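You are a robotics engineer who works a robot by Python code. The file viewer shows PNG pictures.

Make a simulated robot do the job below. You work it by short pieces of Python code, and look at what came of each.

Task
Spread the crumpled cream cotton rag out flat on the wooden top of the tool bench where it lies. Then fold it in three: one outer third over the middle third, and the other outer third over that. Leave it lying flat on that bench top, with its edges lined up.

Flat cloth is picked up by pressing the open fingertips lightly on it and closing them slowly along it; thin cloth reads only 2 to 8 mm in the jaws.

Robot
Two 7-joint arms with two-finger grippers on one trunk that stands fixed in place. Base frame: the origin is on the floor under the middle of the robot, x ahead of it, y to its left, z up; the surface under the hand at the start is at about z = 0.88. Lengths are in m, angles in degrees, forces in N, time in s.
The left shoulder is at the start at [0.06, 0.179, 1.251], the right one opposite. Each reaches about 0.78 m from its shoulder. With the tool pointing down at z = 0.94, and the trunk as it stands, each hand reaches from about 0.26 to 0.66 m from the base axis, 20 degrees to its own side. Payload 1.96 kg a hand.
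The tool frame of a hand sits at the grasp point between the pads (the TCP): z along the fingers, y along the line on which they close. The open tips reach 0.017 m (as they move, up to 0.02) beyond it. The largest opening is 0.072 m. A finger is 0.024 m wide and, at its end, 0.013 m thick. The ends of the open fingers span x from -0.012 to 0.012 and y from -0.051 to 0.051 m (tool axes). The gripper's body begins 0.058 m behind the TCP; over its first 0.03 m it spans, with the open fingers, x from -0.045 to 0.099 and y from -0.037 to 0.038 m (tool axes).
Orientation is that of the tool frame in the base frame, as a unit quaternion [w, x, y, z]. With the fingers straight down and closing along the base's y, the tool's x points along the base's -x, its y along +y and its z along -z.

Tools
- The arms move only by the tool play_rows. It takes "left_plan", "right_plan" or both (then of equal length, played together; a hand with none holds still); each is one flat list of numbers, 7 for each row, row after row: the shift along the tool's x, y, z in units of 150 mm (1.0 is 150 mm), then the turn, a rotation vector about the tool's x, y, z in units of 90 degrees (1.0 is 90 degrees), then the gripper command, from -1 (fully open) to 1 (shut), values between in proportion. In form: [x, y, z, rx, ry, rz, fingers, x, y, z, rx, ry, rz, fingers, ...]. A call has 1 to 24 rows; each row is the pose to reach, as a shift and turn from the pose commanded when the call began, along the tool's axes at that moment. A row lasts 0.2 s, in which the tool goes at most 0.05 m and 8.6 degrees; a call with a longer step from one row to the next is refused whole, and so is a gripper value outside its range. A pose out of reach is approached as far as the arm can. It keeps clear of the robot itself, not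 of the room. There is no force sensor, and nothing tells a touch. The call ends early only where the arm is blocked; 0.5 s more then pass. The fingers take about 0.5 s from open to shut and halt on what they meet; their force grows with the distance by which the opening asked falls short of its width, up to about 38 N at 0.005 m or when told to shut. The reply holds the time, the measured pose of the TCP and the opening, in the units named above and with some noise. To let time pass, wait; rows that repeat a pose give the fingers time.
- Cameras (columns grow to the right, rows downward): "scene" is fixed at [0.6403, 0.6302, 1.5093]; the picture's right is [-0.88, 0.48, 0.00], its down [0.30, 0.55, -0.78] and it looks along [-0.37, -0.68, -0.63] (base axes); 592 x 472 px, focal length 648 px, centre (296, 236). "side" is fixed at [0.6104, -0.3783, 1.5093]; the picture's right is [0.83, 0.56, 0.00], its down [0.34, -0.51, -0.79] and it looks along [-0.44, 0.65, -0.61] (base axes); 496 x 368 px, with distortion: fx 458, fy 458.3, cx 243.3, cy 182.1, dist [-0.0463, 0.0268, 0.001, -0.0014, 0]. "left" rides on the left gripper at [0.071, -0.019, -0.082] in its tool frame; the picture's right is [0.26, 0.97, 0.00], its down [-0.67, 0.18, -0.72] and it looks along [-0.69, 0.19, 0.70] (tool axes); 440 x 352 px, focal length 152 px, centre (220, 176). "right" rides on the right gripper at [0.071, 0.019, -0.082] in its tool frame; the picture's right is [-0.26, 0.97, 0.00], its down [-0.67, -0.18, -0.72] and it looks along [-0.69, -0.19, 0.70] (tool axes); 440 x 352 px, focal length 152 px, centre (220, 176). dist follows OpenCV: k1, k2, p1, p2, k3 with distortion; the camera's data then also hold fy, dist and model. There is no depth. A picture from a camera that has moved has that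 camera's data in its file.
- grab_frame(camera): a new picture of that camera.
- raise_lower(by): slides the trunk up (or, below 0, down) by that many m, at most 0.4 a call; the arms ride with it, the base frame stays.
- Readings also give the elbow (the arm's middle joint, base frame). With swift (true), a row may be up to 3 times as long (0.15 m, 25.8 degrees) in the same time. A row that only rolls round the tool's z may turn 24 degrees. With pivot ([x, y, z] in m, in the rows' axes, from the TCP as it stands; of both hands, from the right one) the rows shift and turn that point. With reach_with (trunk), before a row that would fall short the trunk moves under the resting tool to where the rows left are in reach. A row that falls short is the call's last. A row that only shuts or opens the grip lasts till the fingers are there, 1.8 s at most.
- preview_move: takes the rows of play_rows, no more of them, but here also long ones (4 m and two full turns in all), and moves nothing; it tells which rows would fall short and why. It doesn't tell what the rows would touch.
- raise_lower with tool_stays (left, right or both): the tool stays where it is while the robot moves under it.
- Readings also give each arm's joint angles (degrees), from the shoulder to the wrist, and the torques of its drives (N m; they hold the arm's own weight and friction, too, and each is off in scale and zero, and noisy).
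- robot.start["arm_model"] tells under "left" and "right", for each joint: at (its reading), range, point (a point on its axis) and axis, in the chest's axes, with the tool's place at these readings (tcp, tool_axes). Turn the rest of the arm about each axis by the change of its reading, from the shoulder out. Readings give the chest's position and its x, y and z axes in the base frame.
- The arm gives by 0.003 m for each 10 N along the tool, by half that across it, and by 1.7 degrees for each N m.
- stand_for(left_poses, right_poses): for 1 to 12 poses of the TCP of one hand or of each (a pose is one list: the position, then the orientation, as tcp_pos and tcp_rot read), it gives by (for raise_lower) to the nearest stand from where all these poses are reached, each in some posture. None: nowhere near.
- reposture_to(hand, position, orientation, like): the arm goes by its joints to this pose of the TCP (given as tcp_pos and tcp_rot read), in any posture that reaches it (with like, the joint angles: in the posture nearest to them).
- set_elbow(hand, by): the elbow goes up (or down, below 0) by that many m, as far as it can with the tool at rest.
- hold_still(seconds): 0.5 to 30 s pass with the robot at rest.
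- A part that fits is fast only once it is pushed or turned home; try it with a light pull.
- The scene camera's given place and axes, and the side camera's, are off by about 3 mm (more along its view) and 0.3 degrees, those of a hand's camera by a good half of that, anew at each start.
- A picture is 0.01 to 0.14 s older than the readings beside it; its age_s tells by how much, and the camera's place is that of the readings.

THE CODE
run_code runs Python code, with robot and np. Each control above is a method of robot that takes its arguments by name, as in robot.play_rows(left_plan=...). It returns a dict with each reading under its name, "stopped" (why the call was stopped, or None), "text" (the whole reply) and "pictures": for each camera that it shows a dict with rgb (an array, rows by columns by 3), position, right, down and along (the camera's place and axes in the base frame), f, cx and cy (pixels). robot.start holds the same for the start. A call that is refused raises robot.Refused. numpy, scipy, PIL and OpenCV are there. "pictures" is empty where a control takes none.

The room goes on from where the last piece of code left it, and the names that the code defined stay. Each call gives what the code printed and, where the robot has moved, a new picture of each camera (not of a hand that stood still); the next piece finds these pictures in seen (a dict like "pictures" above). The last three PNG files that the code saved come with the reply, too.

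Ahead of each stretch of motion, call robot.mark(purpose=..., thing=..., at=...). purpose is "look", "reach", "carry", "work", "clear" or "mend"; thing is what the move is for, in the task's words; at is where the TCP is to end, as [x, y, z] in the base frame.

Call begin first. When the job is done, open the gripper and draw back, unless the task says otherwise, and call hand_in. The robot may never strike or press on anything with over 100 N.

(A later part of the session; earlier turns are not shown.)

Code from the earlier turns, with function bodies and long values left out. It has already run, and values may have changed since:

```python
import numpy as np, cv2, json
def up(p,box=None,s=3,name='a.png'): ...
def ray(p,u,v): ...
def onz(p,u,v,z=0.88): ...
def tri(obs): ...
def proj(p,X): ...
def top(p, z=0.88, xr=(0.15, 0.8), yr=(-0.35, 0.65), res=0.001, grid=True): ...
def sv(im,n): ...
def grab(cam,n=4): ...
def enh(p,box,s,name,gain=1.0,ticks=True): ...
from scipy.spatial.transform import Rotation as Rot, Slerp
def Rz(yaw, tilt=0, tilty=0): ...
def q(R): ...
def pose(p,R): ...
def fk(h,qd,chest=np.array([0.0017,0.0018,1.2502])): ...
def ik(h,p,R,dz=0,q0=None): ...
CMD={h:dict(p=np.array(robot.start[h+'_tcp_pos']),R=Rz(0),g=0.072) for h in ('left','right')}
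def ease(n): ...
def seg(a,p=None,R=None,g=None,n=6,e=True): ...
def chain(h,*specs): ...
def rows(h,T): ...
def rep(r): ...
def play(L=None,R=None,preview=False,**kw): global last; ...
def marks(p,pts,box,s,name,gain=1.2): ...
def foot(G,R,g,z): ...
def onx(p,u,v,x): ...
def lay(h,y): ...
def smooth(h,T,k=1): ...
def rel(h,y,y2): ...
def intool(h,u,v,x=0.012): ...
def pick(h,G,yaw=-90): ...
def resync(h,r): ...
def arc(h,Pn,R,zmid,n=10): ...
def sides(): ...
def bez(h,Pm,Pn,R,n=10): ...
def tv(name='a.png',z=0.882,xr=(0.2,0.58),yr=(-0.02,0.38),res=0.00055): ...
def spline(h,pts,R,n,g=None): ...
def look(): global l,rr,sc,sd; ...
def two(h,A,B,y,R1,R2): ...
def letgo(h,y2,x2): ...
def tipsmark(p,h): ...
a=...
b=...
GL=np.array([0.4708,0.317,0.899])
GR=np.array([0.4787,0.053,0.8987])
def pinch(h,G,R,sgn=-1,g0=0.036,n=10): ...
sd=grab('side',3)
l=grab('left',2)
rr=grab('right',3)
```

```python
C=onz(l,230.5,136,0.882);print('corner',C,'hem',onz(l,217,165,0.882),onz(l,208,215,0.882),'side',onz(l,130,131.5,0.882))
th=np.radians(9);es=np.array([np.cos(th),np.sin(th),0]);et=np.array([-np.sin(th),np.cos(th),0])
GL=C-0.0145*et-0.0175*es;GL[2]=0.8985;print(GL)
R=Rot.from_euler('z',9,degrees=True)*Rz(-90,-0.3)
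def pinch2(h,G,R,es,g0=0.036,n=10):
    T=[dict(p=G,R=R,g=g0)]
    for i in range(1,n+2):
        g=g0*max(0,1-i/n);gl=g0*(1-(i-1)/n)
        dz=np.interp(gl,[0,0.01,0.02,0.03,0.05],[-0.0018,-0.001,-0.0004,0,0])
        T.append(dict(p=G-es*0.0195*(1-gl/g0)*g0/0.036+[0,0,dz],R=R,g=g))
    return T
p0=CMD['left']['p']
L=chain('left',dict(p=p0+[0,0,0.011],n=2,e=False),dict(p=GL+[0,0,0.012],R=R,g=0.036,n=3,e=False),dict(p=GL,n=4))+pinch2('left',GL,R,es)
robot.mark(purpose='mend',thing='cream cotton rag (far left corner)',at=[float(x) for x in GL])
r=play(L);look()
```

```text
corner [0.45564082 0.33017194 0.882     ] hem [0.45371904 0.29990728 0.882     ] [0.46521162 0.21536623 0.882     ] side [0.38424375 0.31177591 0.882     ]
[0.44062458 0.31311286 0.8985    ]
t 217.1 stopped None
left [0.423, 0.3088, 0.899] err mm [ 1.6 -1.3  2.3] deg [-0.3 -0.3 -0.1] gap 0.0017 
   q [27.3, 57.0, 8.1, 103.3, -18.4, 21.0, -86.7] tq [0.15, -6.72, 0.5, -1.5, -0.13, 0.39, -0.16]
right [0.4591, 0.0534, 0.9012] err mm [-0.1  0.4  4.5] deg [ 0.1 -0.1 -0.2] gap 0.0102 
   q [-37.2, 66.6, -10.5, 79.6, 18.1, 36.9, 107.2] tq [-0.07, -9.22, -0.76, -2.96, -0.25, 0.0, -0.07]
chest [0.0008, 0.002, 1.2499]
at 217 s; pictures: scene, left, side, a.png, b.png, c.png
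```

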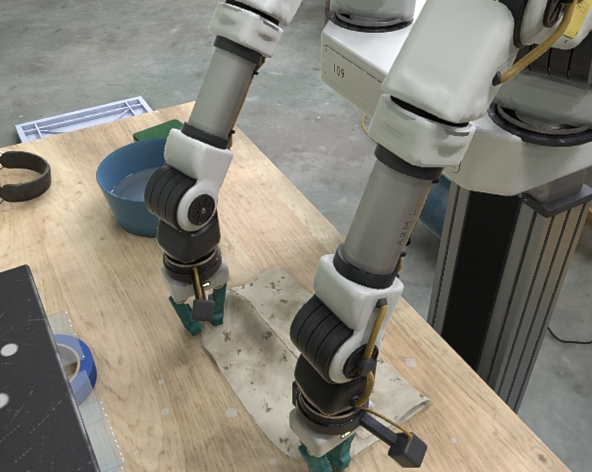

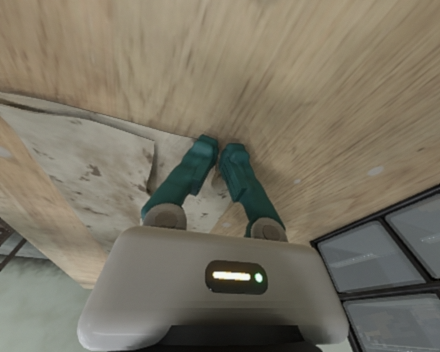

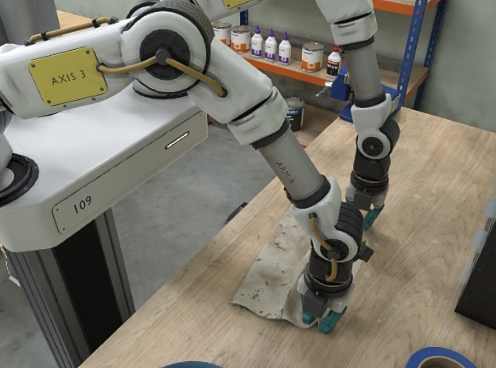

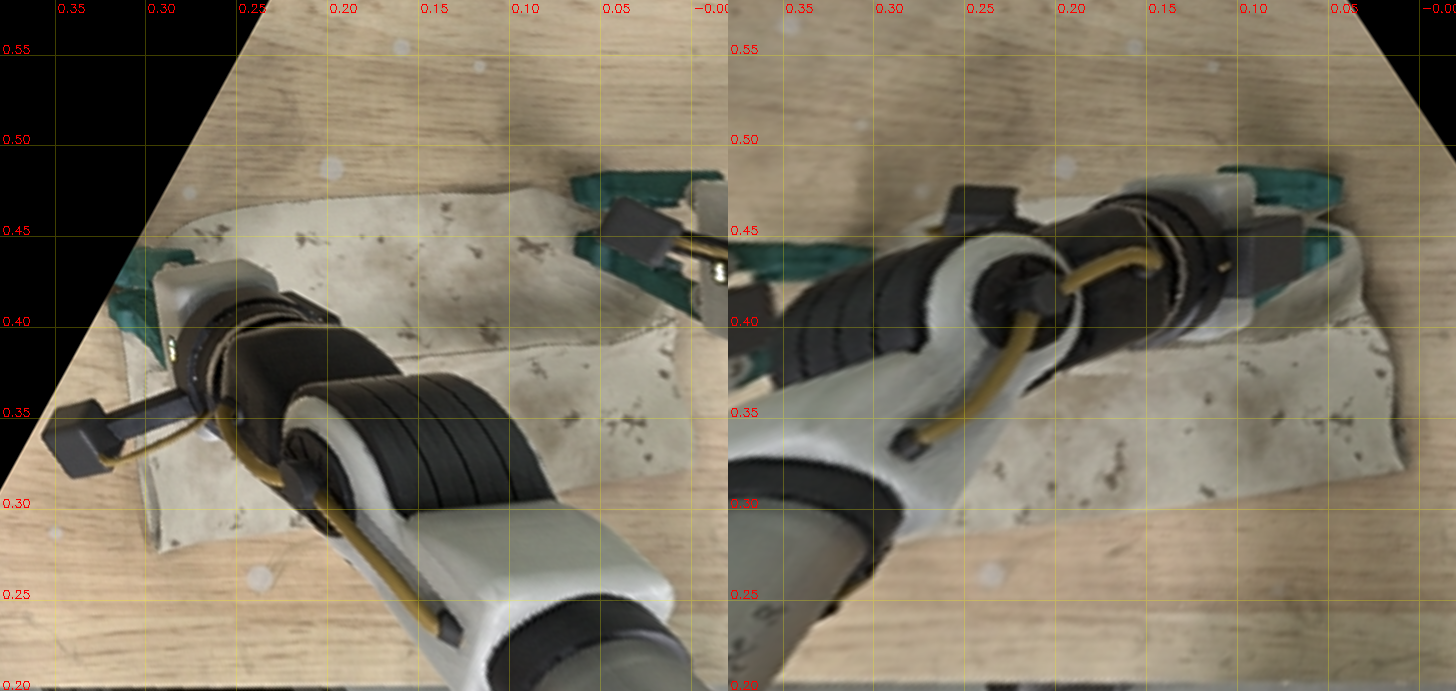

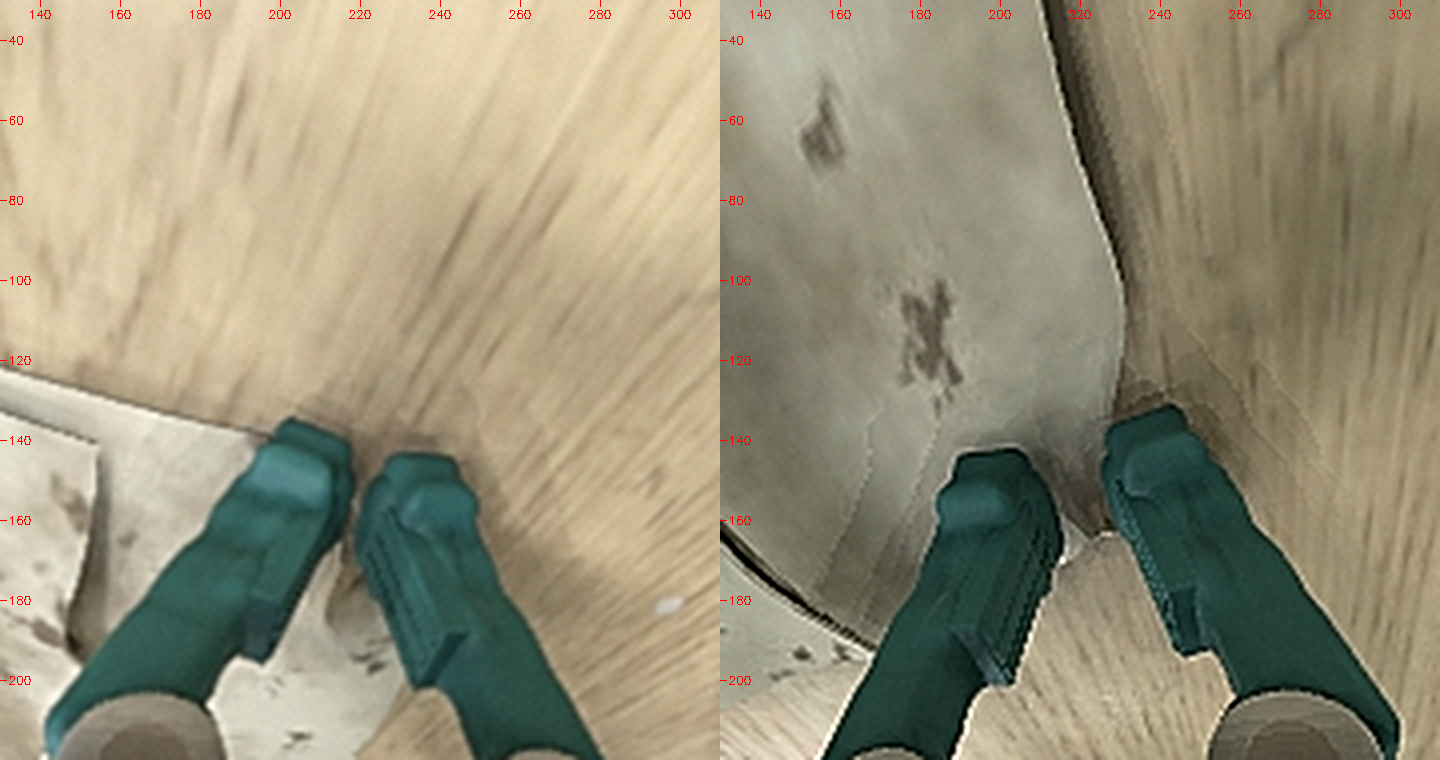

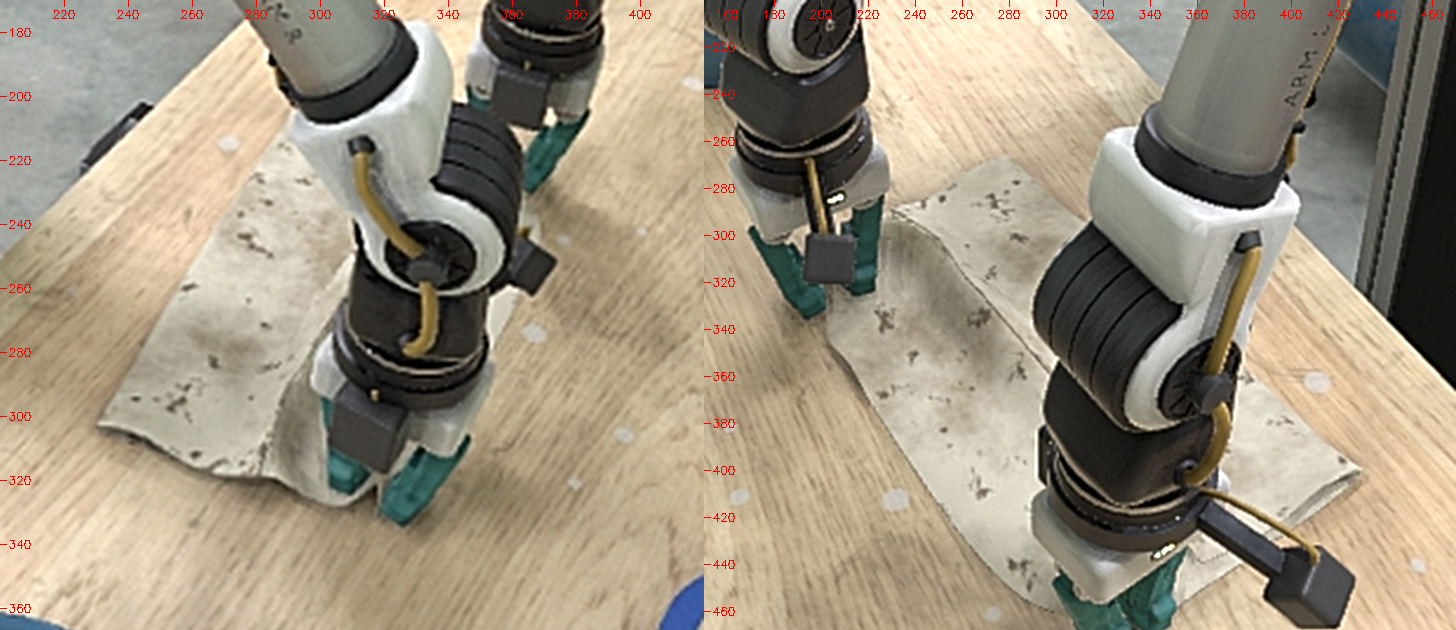

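```python
robot.mark(purpose='work',thing='cream cotton rag (fold far third)',at=[0.434,0.303,0.927])
R9=Rot.from_euler('z',9,degrees=True)*Rz(-90,0)
L=chain('left',dict(p=CMD['left']['p']+[0.001,0,0.005],n=2,e=False),dict(n=1),dict(p=[0.434,0.304,0.927],R=R9,n=6))
Rr=chain('right',dict(p=CMD['right']['p']+[0,0,0.005],n=2,e=False),dict(n=1),dict(p=[0.478,0.046,0.927],R=R9,n=6))
r=play(L,Rr);look()
```

```text
t 219.4 stopped None
left [0.4342, 0.3033, 0.9274] err mm [ 0.2 -0.7  0.4] deg [-0.4  0.4 -0.2] gap 0.0017 
   q [27.0, 52.8, 9.6, 103.8, -17.6, 25.2, -86.3] tq [-0.46, -9.13, 1.23, -4.52, -0.12, 0.06, -0.07]
right [0.4789, 0.0472, 0.9283] err mm [0.9 1.2 1.3] deg [-0.   0.  -0.2] gap 0.0023 
   q [-35.5, 62.9, -10.2, 80.4, 15.1, 38.0, 100.0] tq [-0.45, -12.08, -1.0, -4.95, -0.2, 0.16, 0.02]
chest [0.0032, 0.0013, 1.2505]
at 222 s; pictures: scene, right, left, side, a.png, b.png, c.png
```

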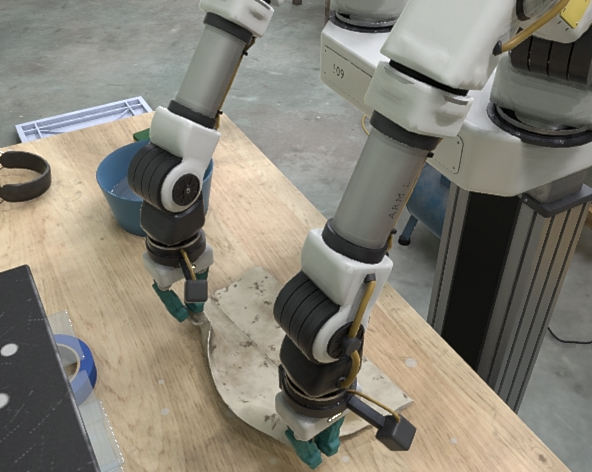

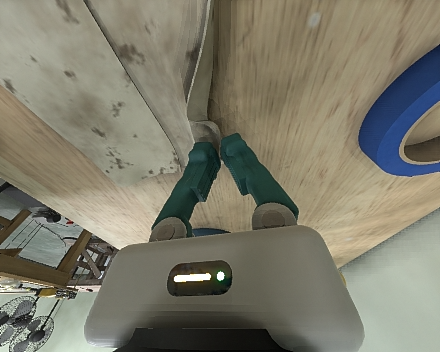

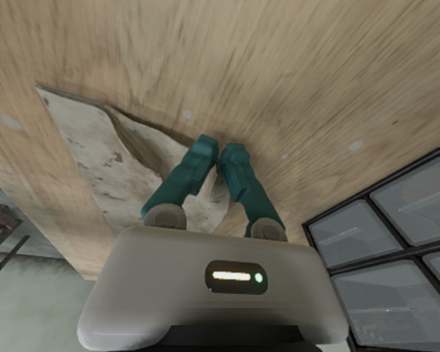

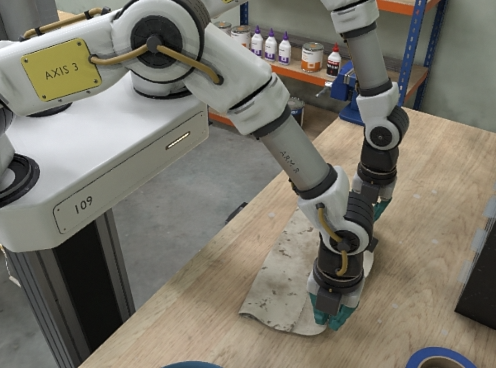

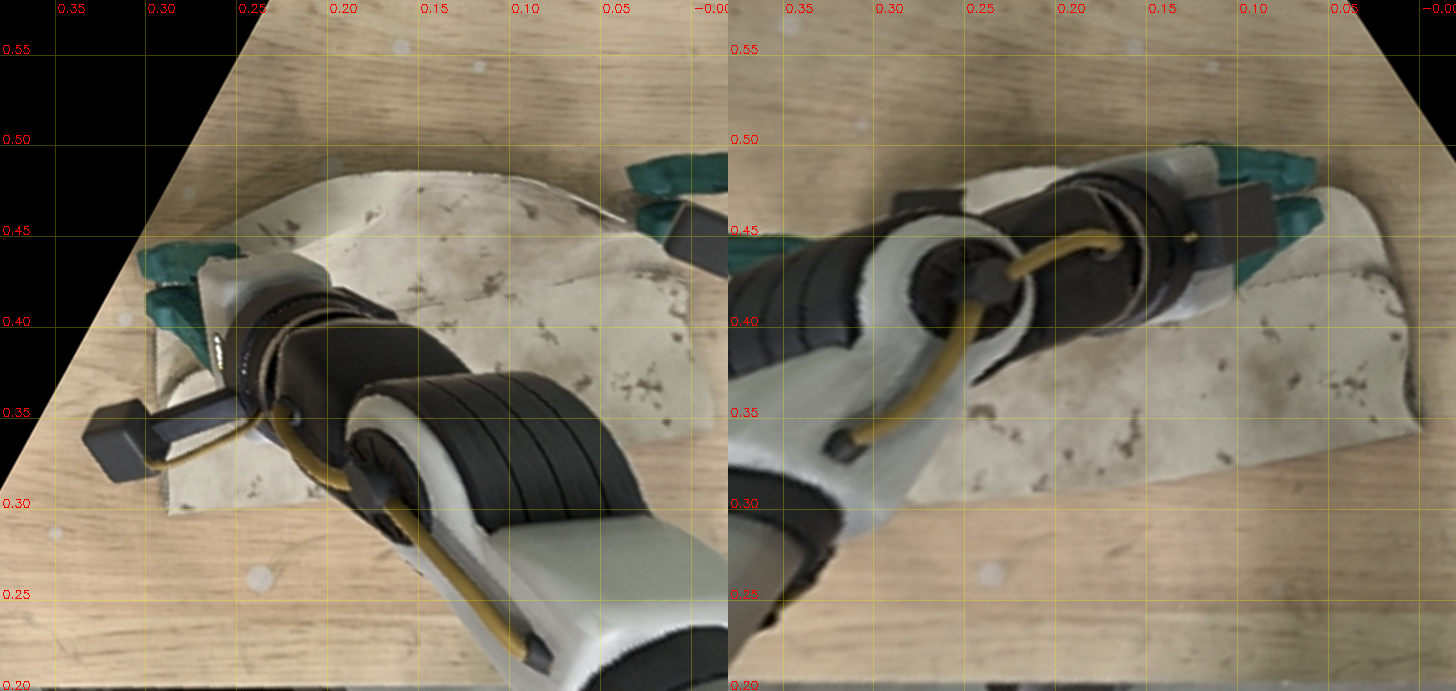

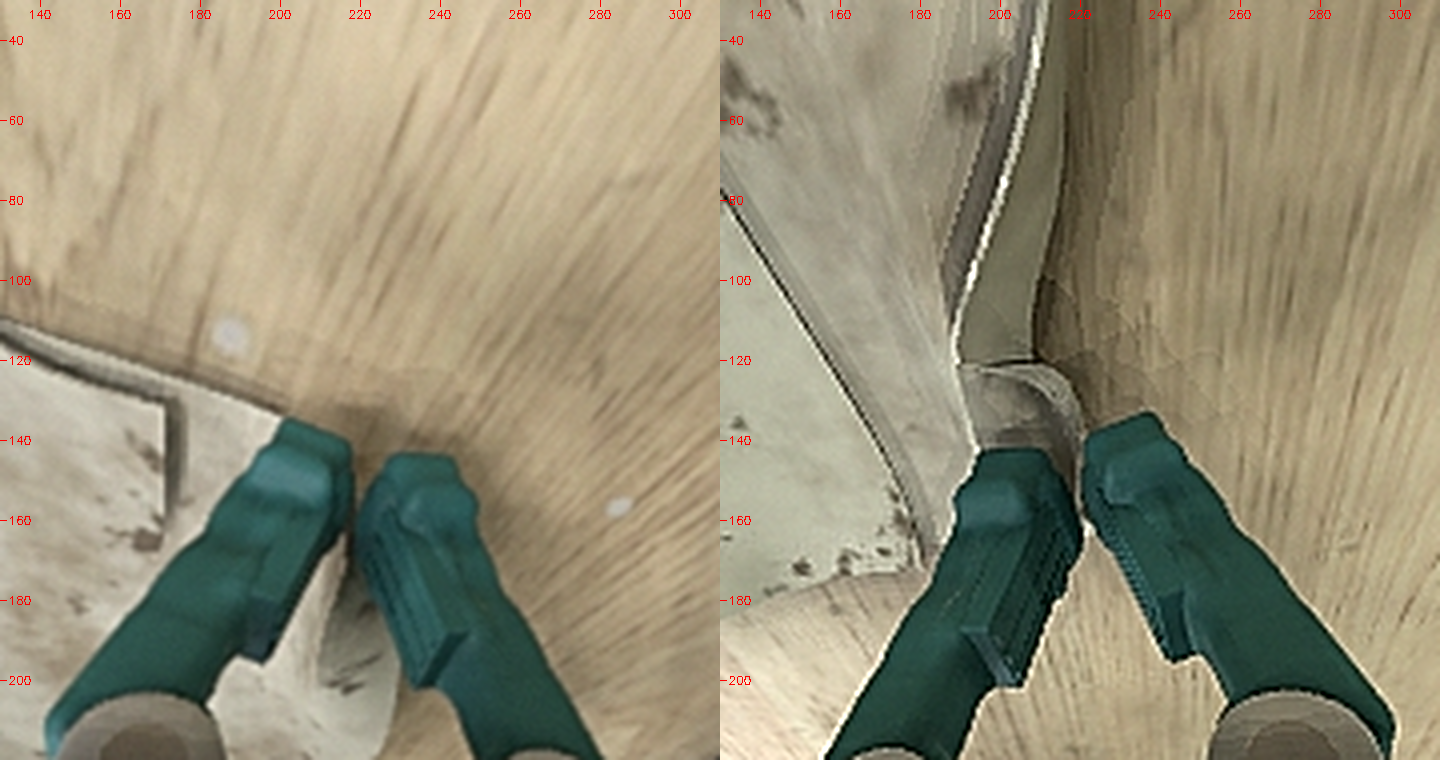

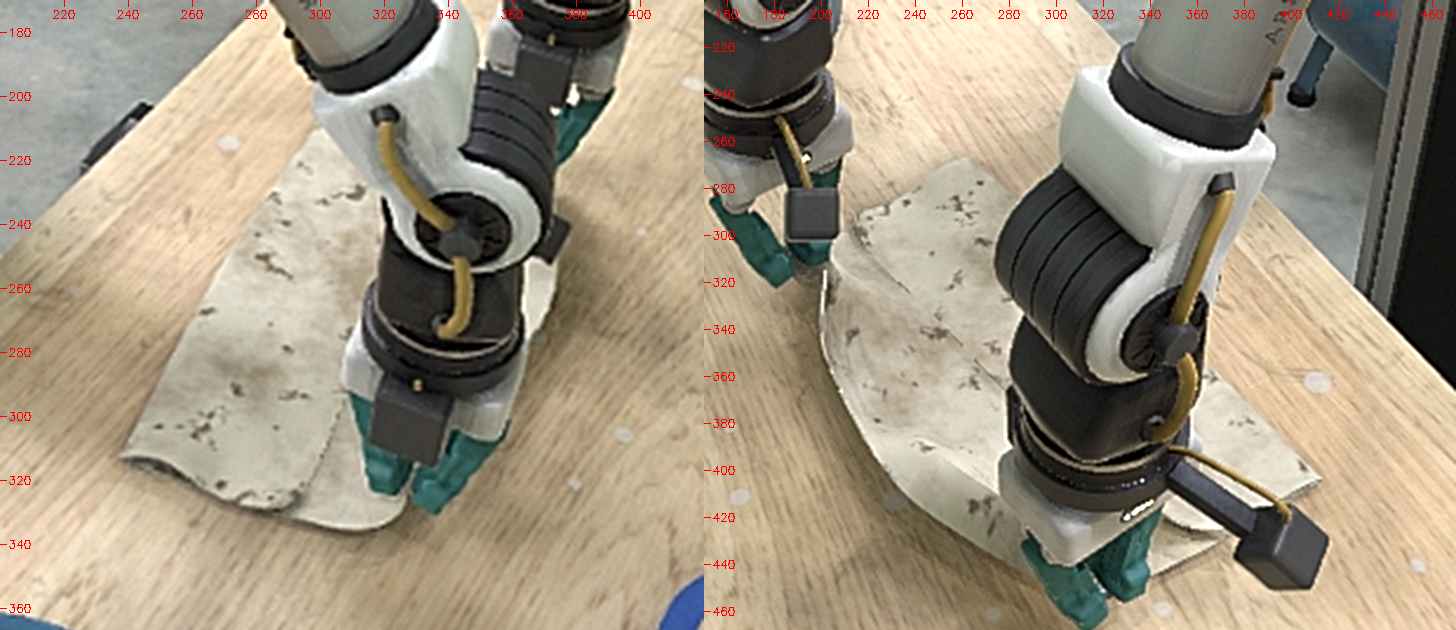

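```python
sc=grab('scene',2);sd=grab('side',2);l=grab('left',2);rr=grab('right',3)
sv(np.hstack([enh(sd,(285,295,355,345),10,None,1.3),enh(sc,(170,290,240,340),10,None,1.2)]),'a.png');enh(rr,(140,20,260,190),7,'b.png',1.4);enh(l,(130,100,260,240),7,'c.png',1.4)
```

```text
at 229 s; pictures: a.png, b.png, c.png
```

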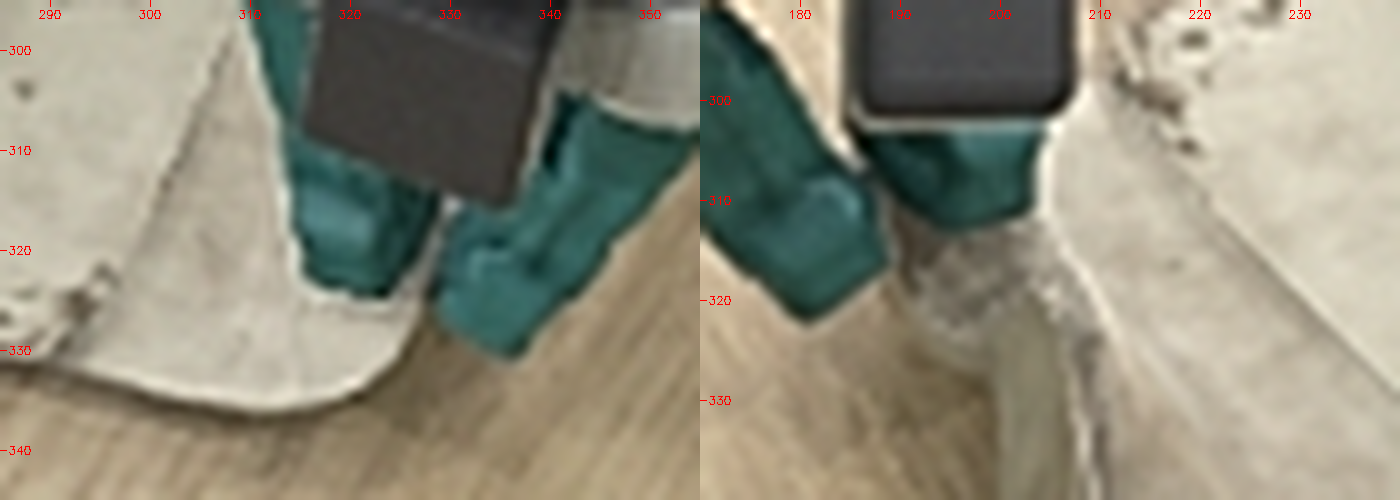

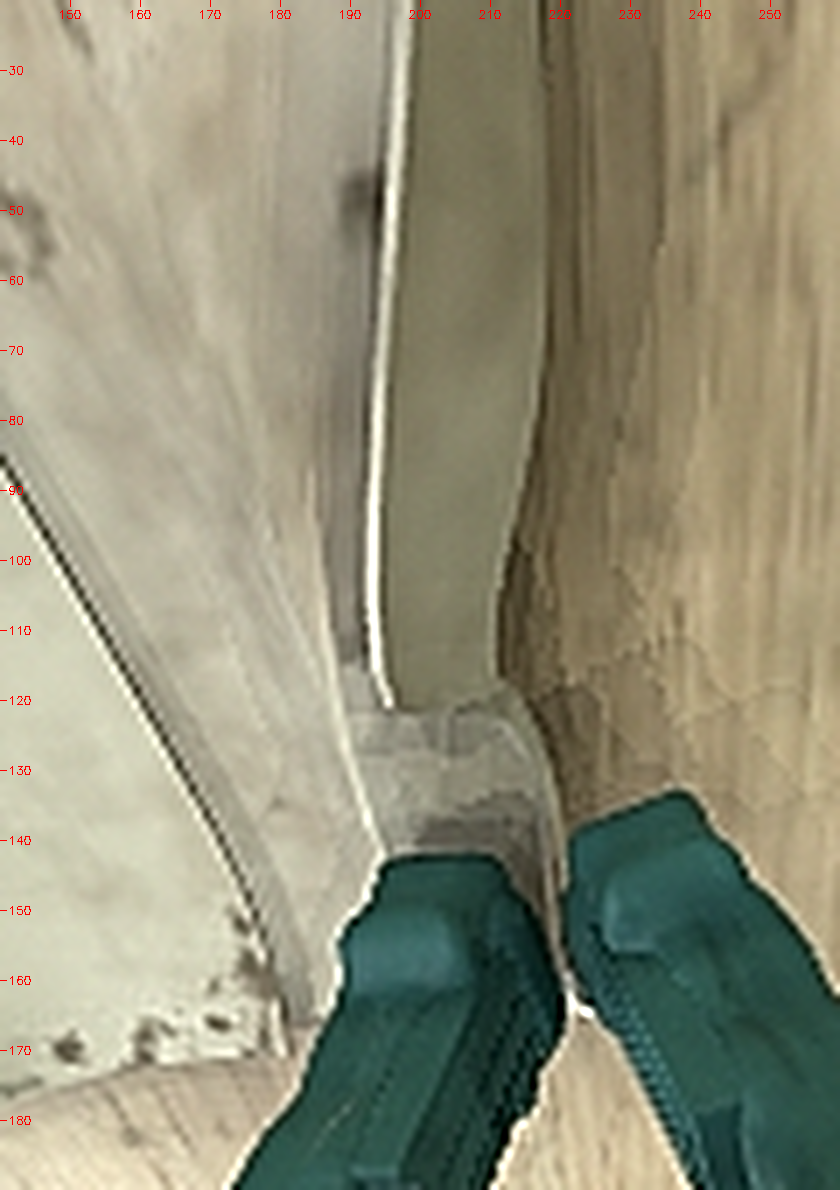

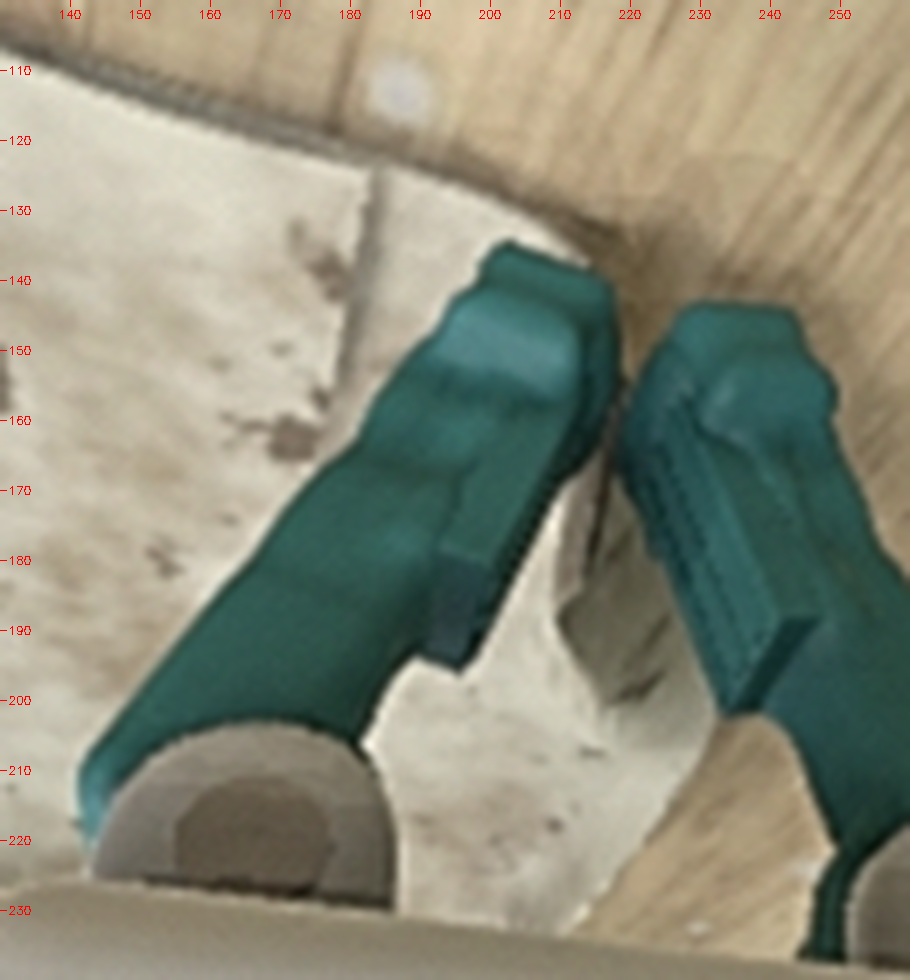

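```python
tv(z=0.884,xr=(0.25,0.53),yr=(-0.04,0.34),res=0.0005)
sv(np.hstack([top(l,0.884,(0.25,0.52),(0.10,0.34),0.0004),top(rr,0.884,(0.25,0.52),(-0.03,0.21),0.0004)]),'c.png')
```

```text
at 229 s; pictures: a.png, c.png
```

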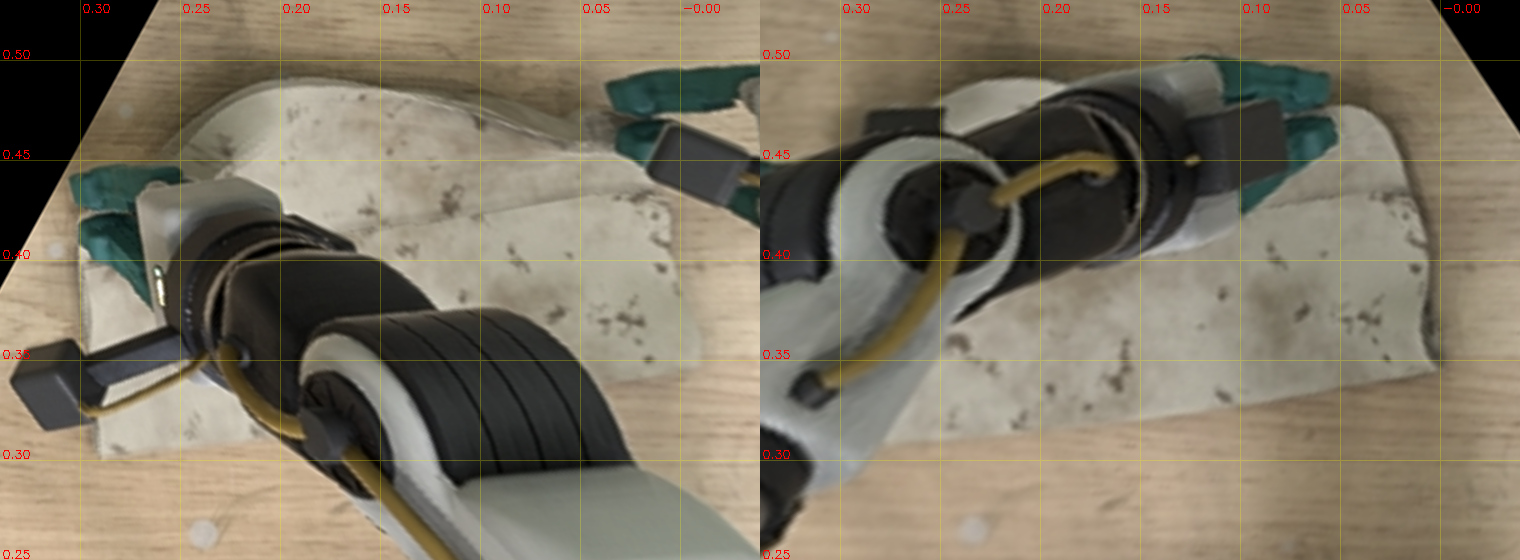

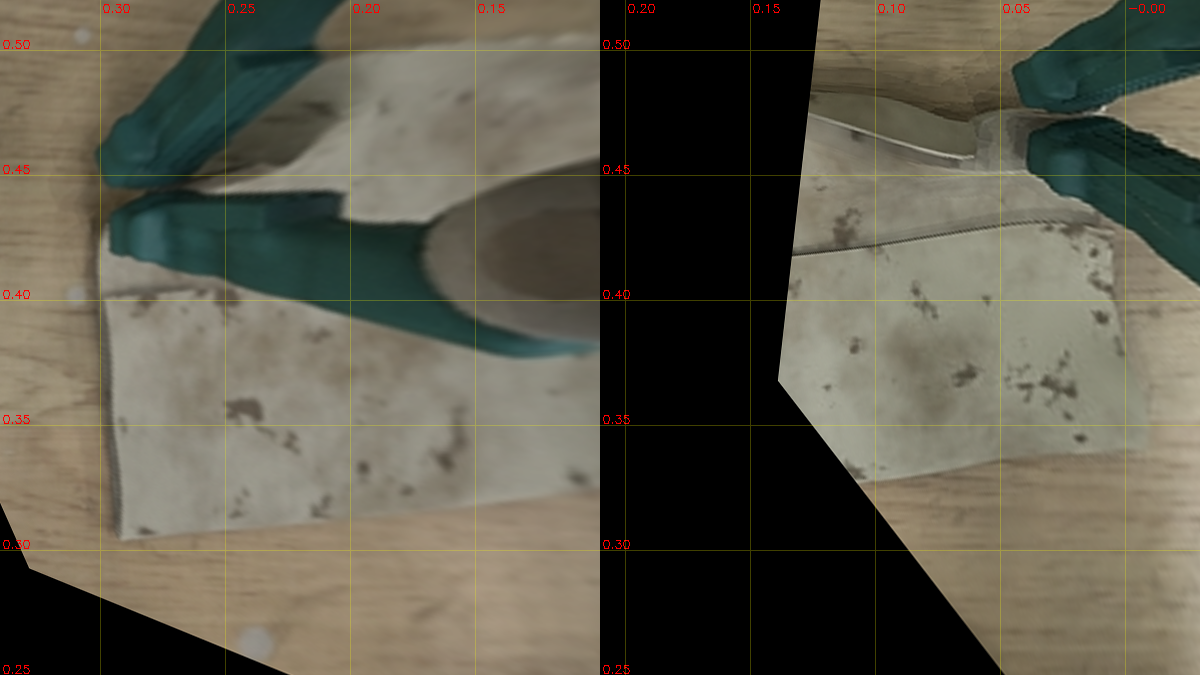

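```python
th=np.radians(7.5);es=np.array([np.cos(th),np.sin(th),0]);et=np.array([-np.sin(th),np.cos(th),0]);O=np.array([0.346,-0.002,0])
def W(u,v,z): return O+u*es+v*et+np.array([0,0,z])
def RC(t): return Rot.from_rotvec([0,0,th])*Rz(-90,t)
L=spline('left',np.array([W(u,0.289,z) for u,z in [(0.113,0.942),(0.093,0.946),(0.068,0.939),(0.049,0.924),(0.041,0.912)]]),RC(22),10)
Rr=spline('right',np.array([W(u,v,z) for u,v,z in [(0.118,0.028,0.95),(0.086,0.025,0.958),(0.055,0.025,0.947),(0.034,0.025,0.927),(0.026,0.025,0.912)]]),RC(22),10)
r=play(L,Rr,preview=True)
if 'every row' in r['text']:
    robot.mark(purpose='work',thing='cream cotton rag (fold far third)',at=[float(x) for x in L[-1]['p']])
    r=play(L,Rr);look()
```

```text
every row is in reach
t 235.3 stopped None
left [0.349, 0.289, 0.9128] err mm [ 0.1 -0.9  0.8] deg [-0.3 -0.3  0. ] gap 0.002 
   q [23.4, 48.5, -1.4, 135.2, -17.1, -26.2, -89.7] tq [0.32, -6.11, 0.31, -0.4, 0.0, 0.06, -0.14]
right [0.3691, 0.0262, 0.9131] err mm [0.6 0.  1.1] deg [-0.  -0.1  0. ] gap 0.0023 
   q [-52.2, 52.1, -12.3, 121.5, 20.7, -11.2, 107.6] tq [-0.48, -9.75, -1.66, -2.69, -0.16, -0.51, -0.08]
chest [0.0016, 0.0015, 1.2516]
at 236 s; pictures: scene, right, left, side, a.png, b.png, c.png
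```

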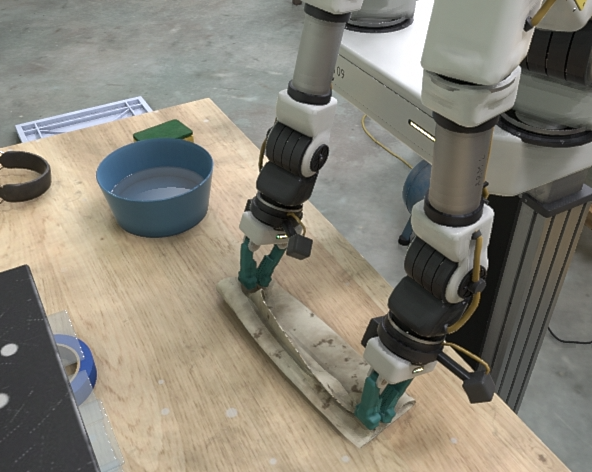

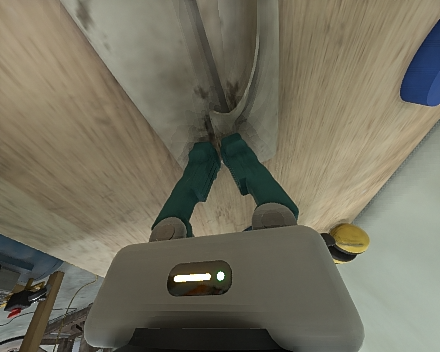

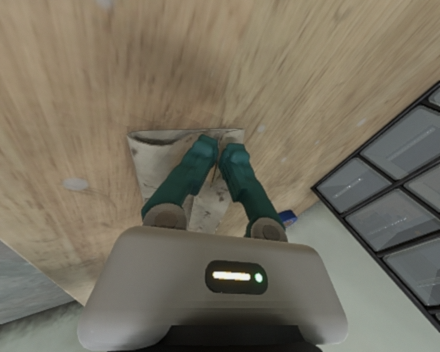

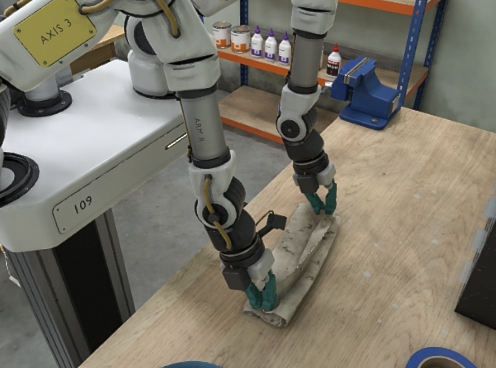

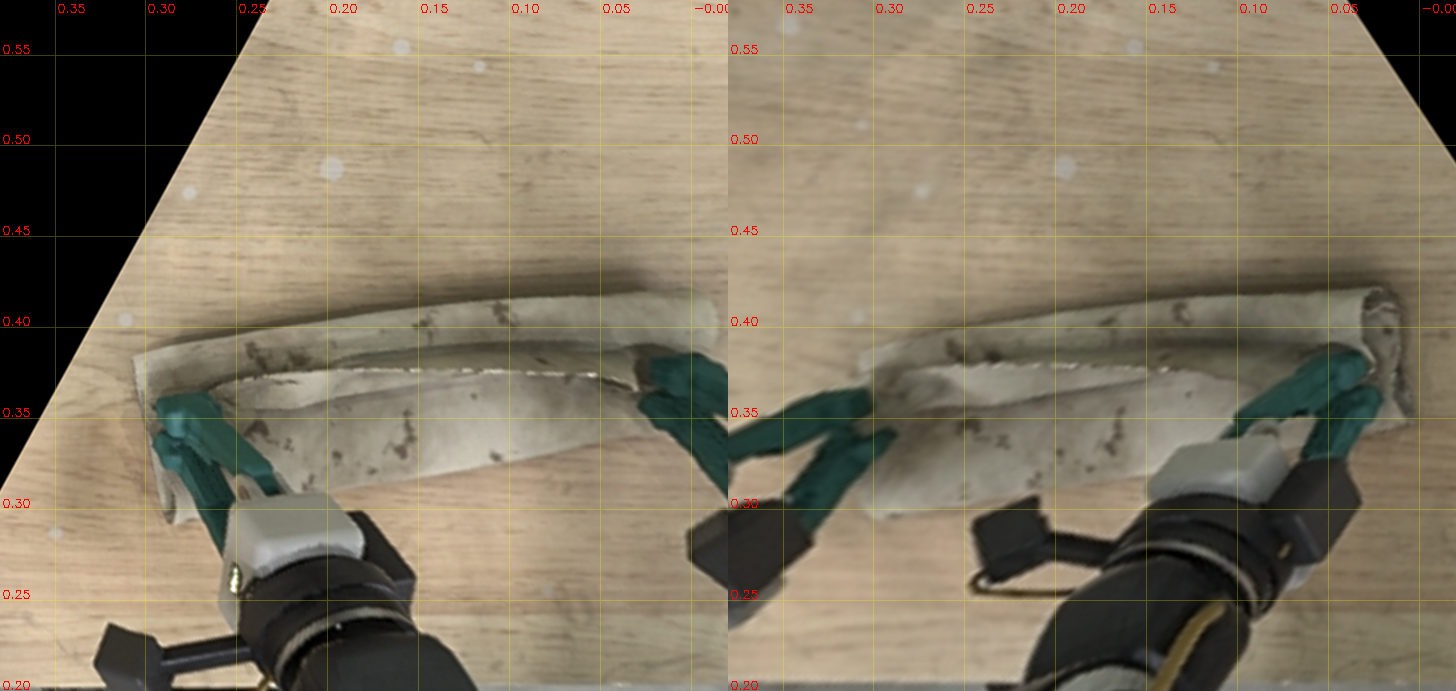

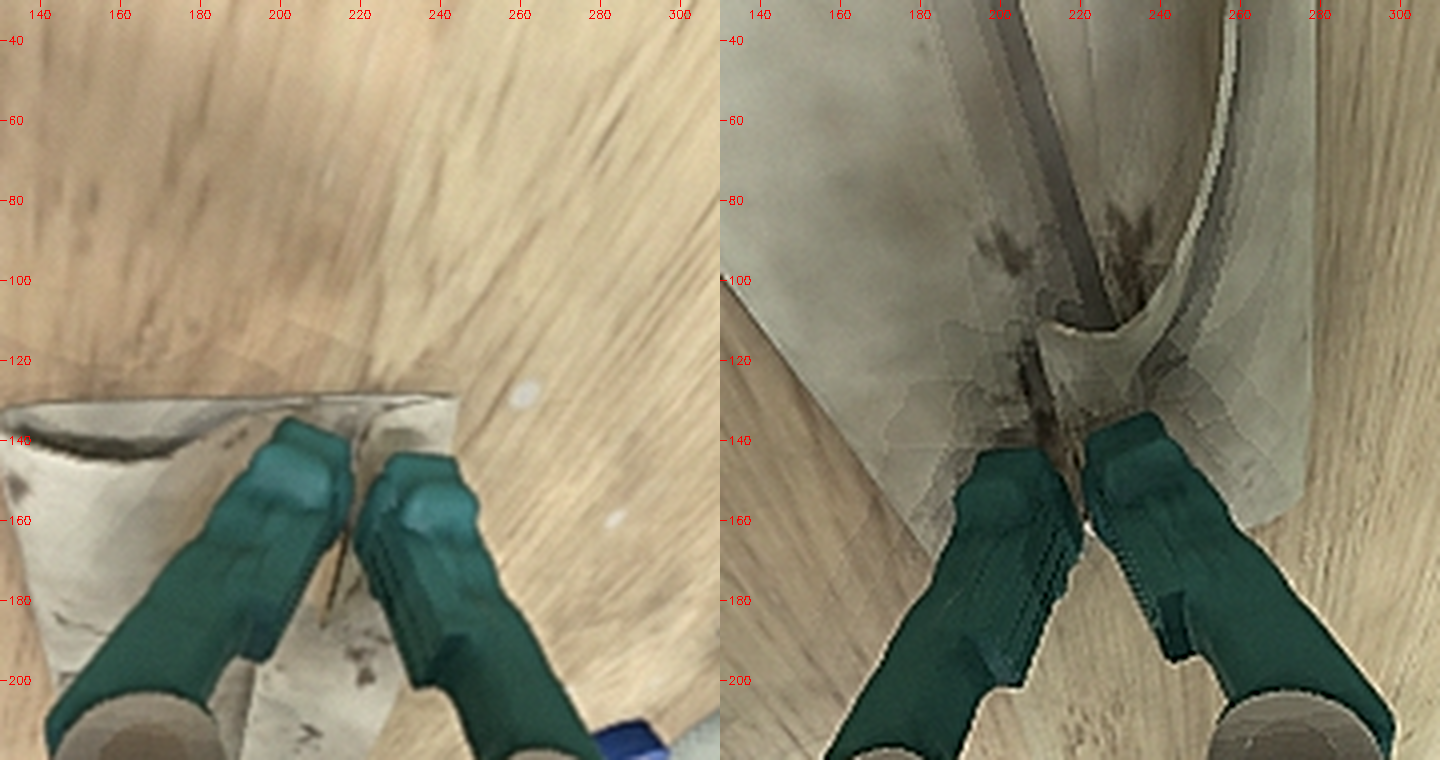

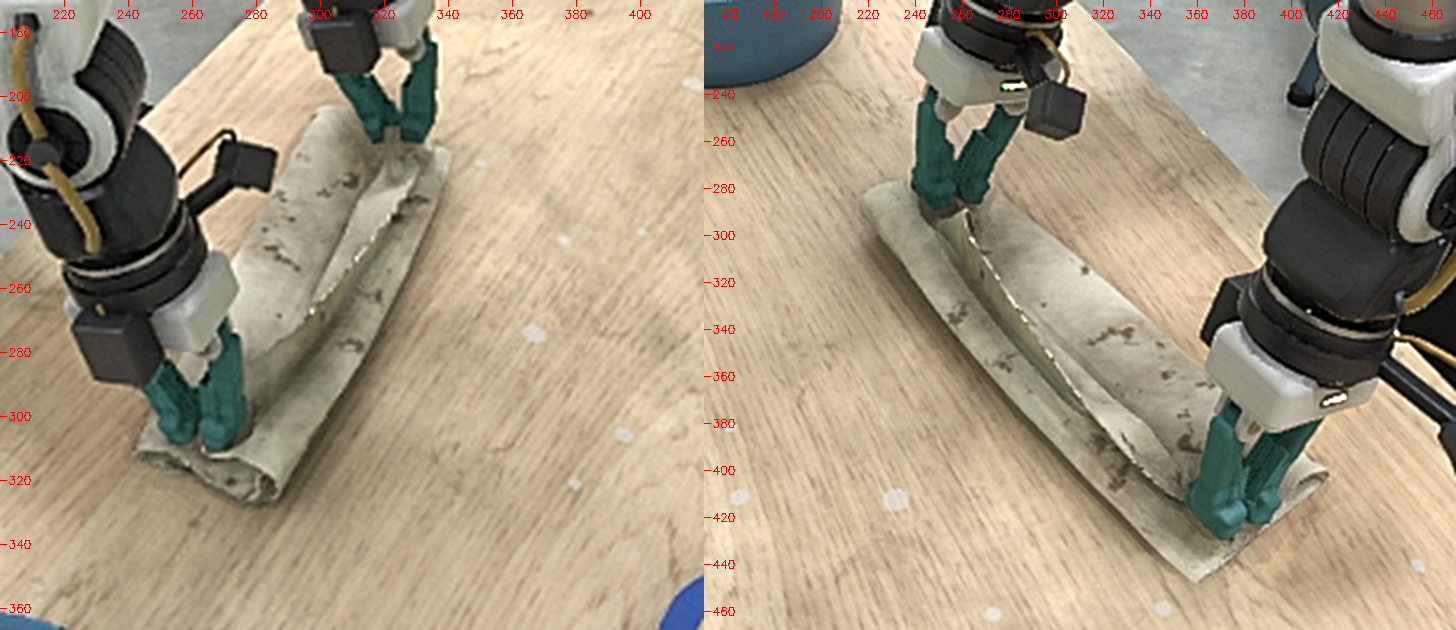

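```python
sc=grab('scene',3);sd=grab('side',3);l=grab('left',2);rr=grab('right',2)
sv(np.hstack([enh(sd,(232,280,302,340),10,None,1.3),enh(sc,(345,392,425,452),10,None,1.15)]),'a.png');enh(sc,(205,260,425,455),5,'b.png',1.1);enh(rr,(100,0,300,190),5,'c.png',1.45)
```

```text
at 236 s; pictures: a.png, b.png, c.png
```

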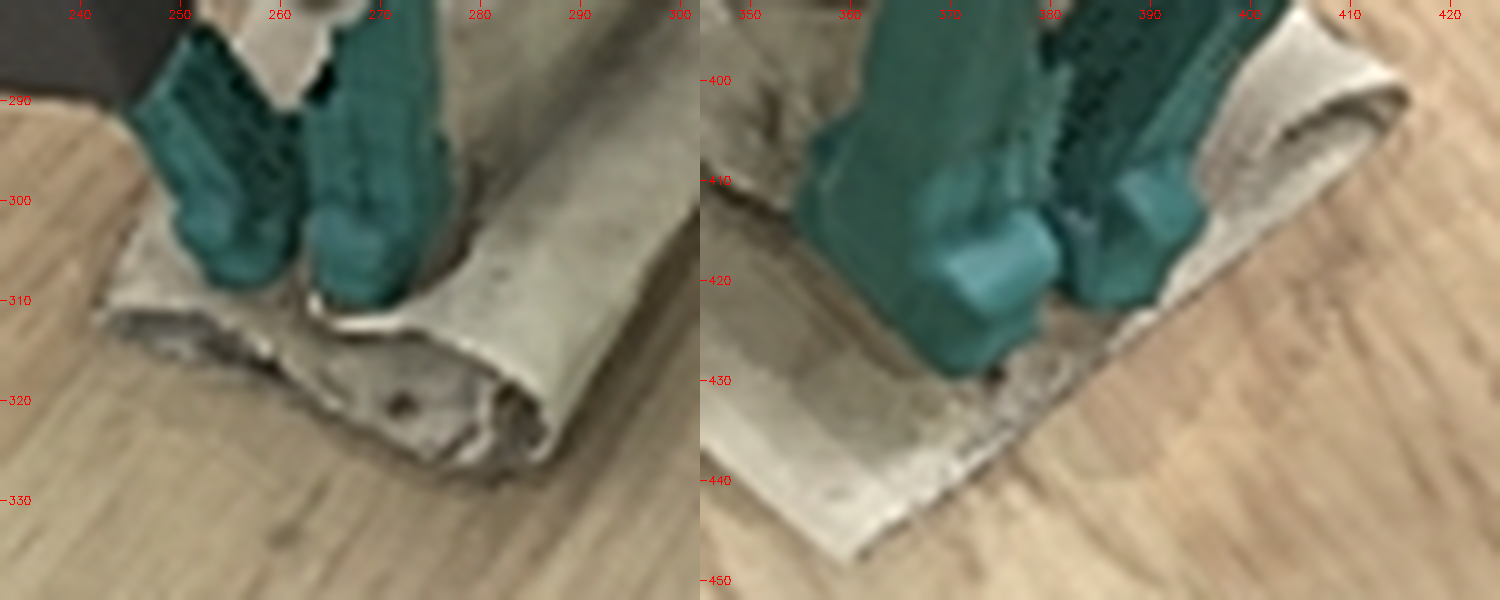

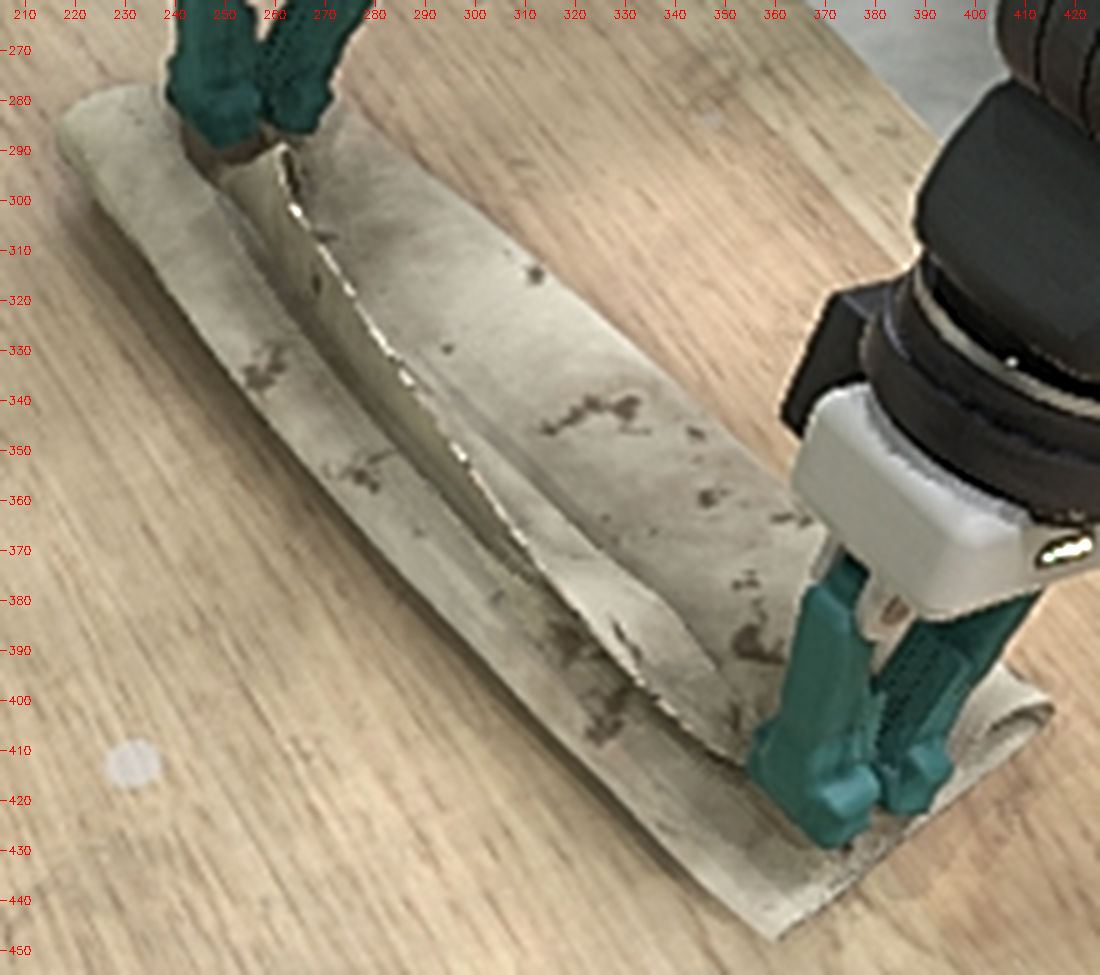

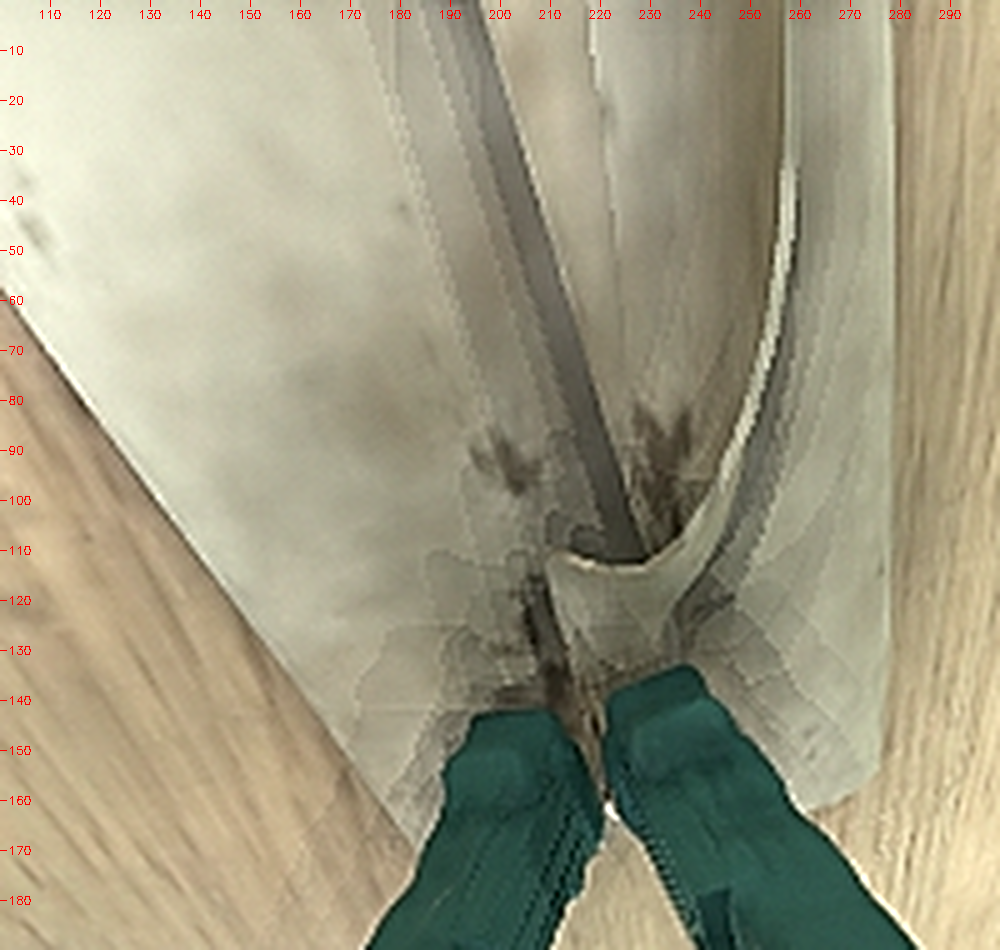

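```python
L=smooth('left',chain('left',dict(p=W(0.038,0.290,0.914),n=2,e=False),dict(p=W(0.018,0.290,0.922),g=0.03,R=RC(10),n=4,e=False),dict(p=W(-0.03,0.290,0.924),R=RC(2),n=4,e=False),dict(p=W(-0.035,0.295,0.985),R=RC(-3),g=0.036,n=5)))
Rr=smooth('right',chain('right',dict(p=W(0.026,0.014,0.914),n=2,e=False),dict(p=W(0.008,0.014,0.922),g=0.03,R=RC(10),n=4,e=False),dict(p=W(-0.032,0.016,0.924),R=RC(2),n=4,e=False),dict(p=W(-0.037,0.012,0.985),R=RC(-3),g=0.036,n=5)))
r=play(L,Rr,preview=True)
if 'every row' in r['text']:
    robot.mark(purpose='clear',thing='cream cotton rag (far third)',at=[float(x) for x in L[-1]['p']])
    r=play(L,Rr);look()
```

```text
every row is in reach
t 239.6 stopped None
left [0.2733, 0.2854, 0.9856] err mm [ 0.5 -0.5  0.6] deg [-0.4 -0.3 -0.3] gap 0.036 
   q [35.5, 27.3, 9.1, 142.2, -19.8, 14.3, -90.7] tq [-0.38, -5.63, 1.11, -2.43, 0.02, 0.16, -0.15]
right [0.3081, 0.0056, 0.9852] err mm [0.3 0.5 0.2] deg [-0.2  0.2  0.1] gap 0.0362 
   q [-41.4, 33.5, -5.9, 126.7, 11.9, 23.2, 107.8] tq [0.18, -8.43, -0.61, -3.62, -0.17, 0.19, -0.1]
chest [0.0012, 0.0017, 1.2519]
at 240 s; pictures: scene, right, left, side, a.png, b.png, c.png
```

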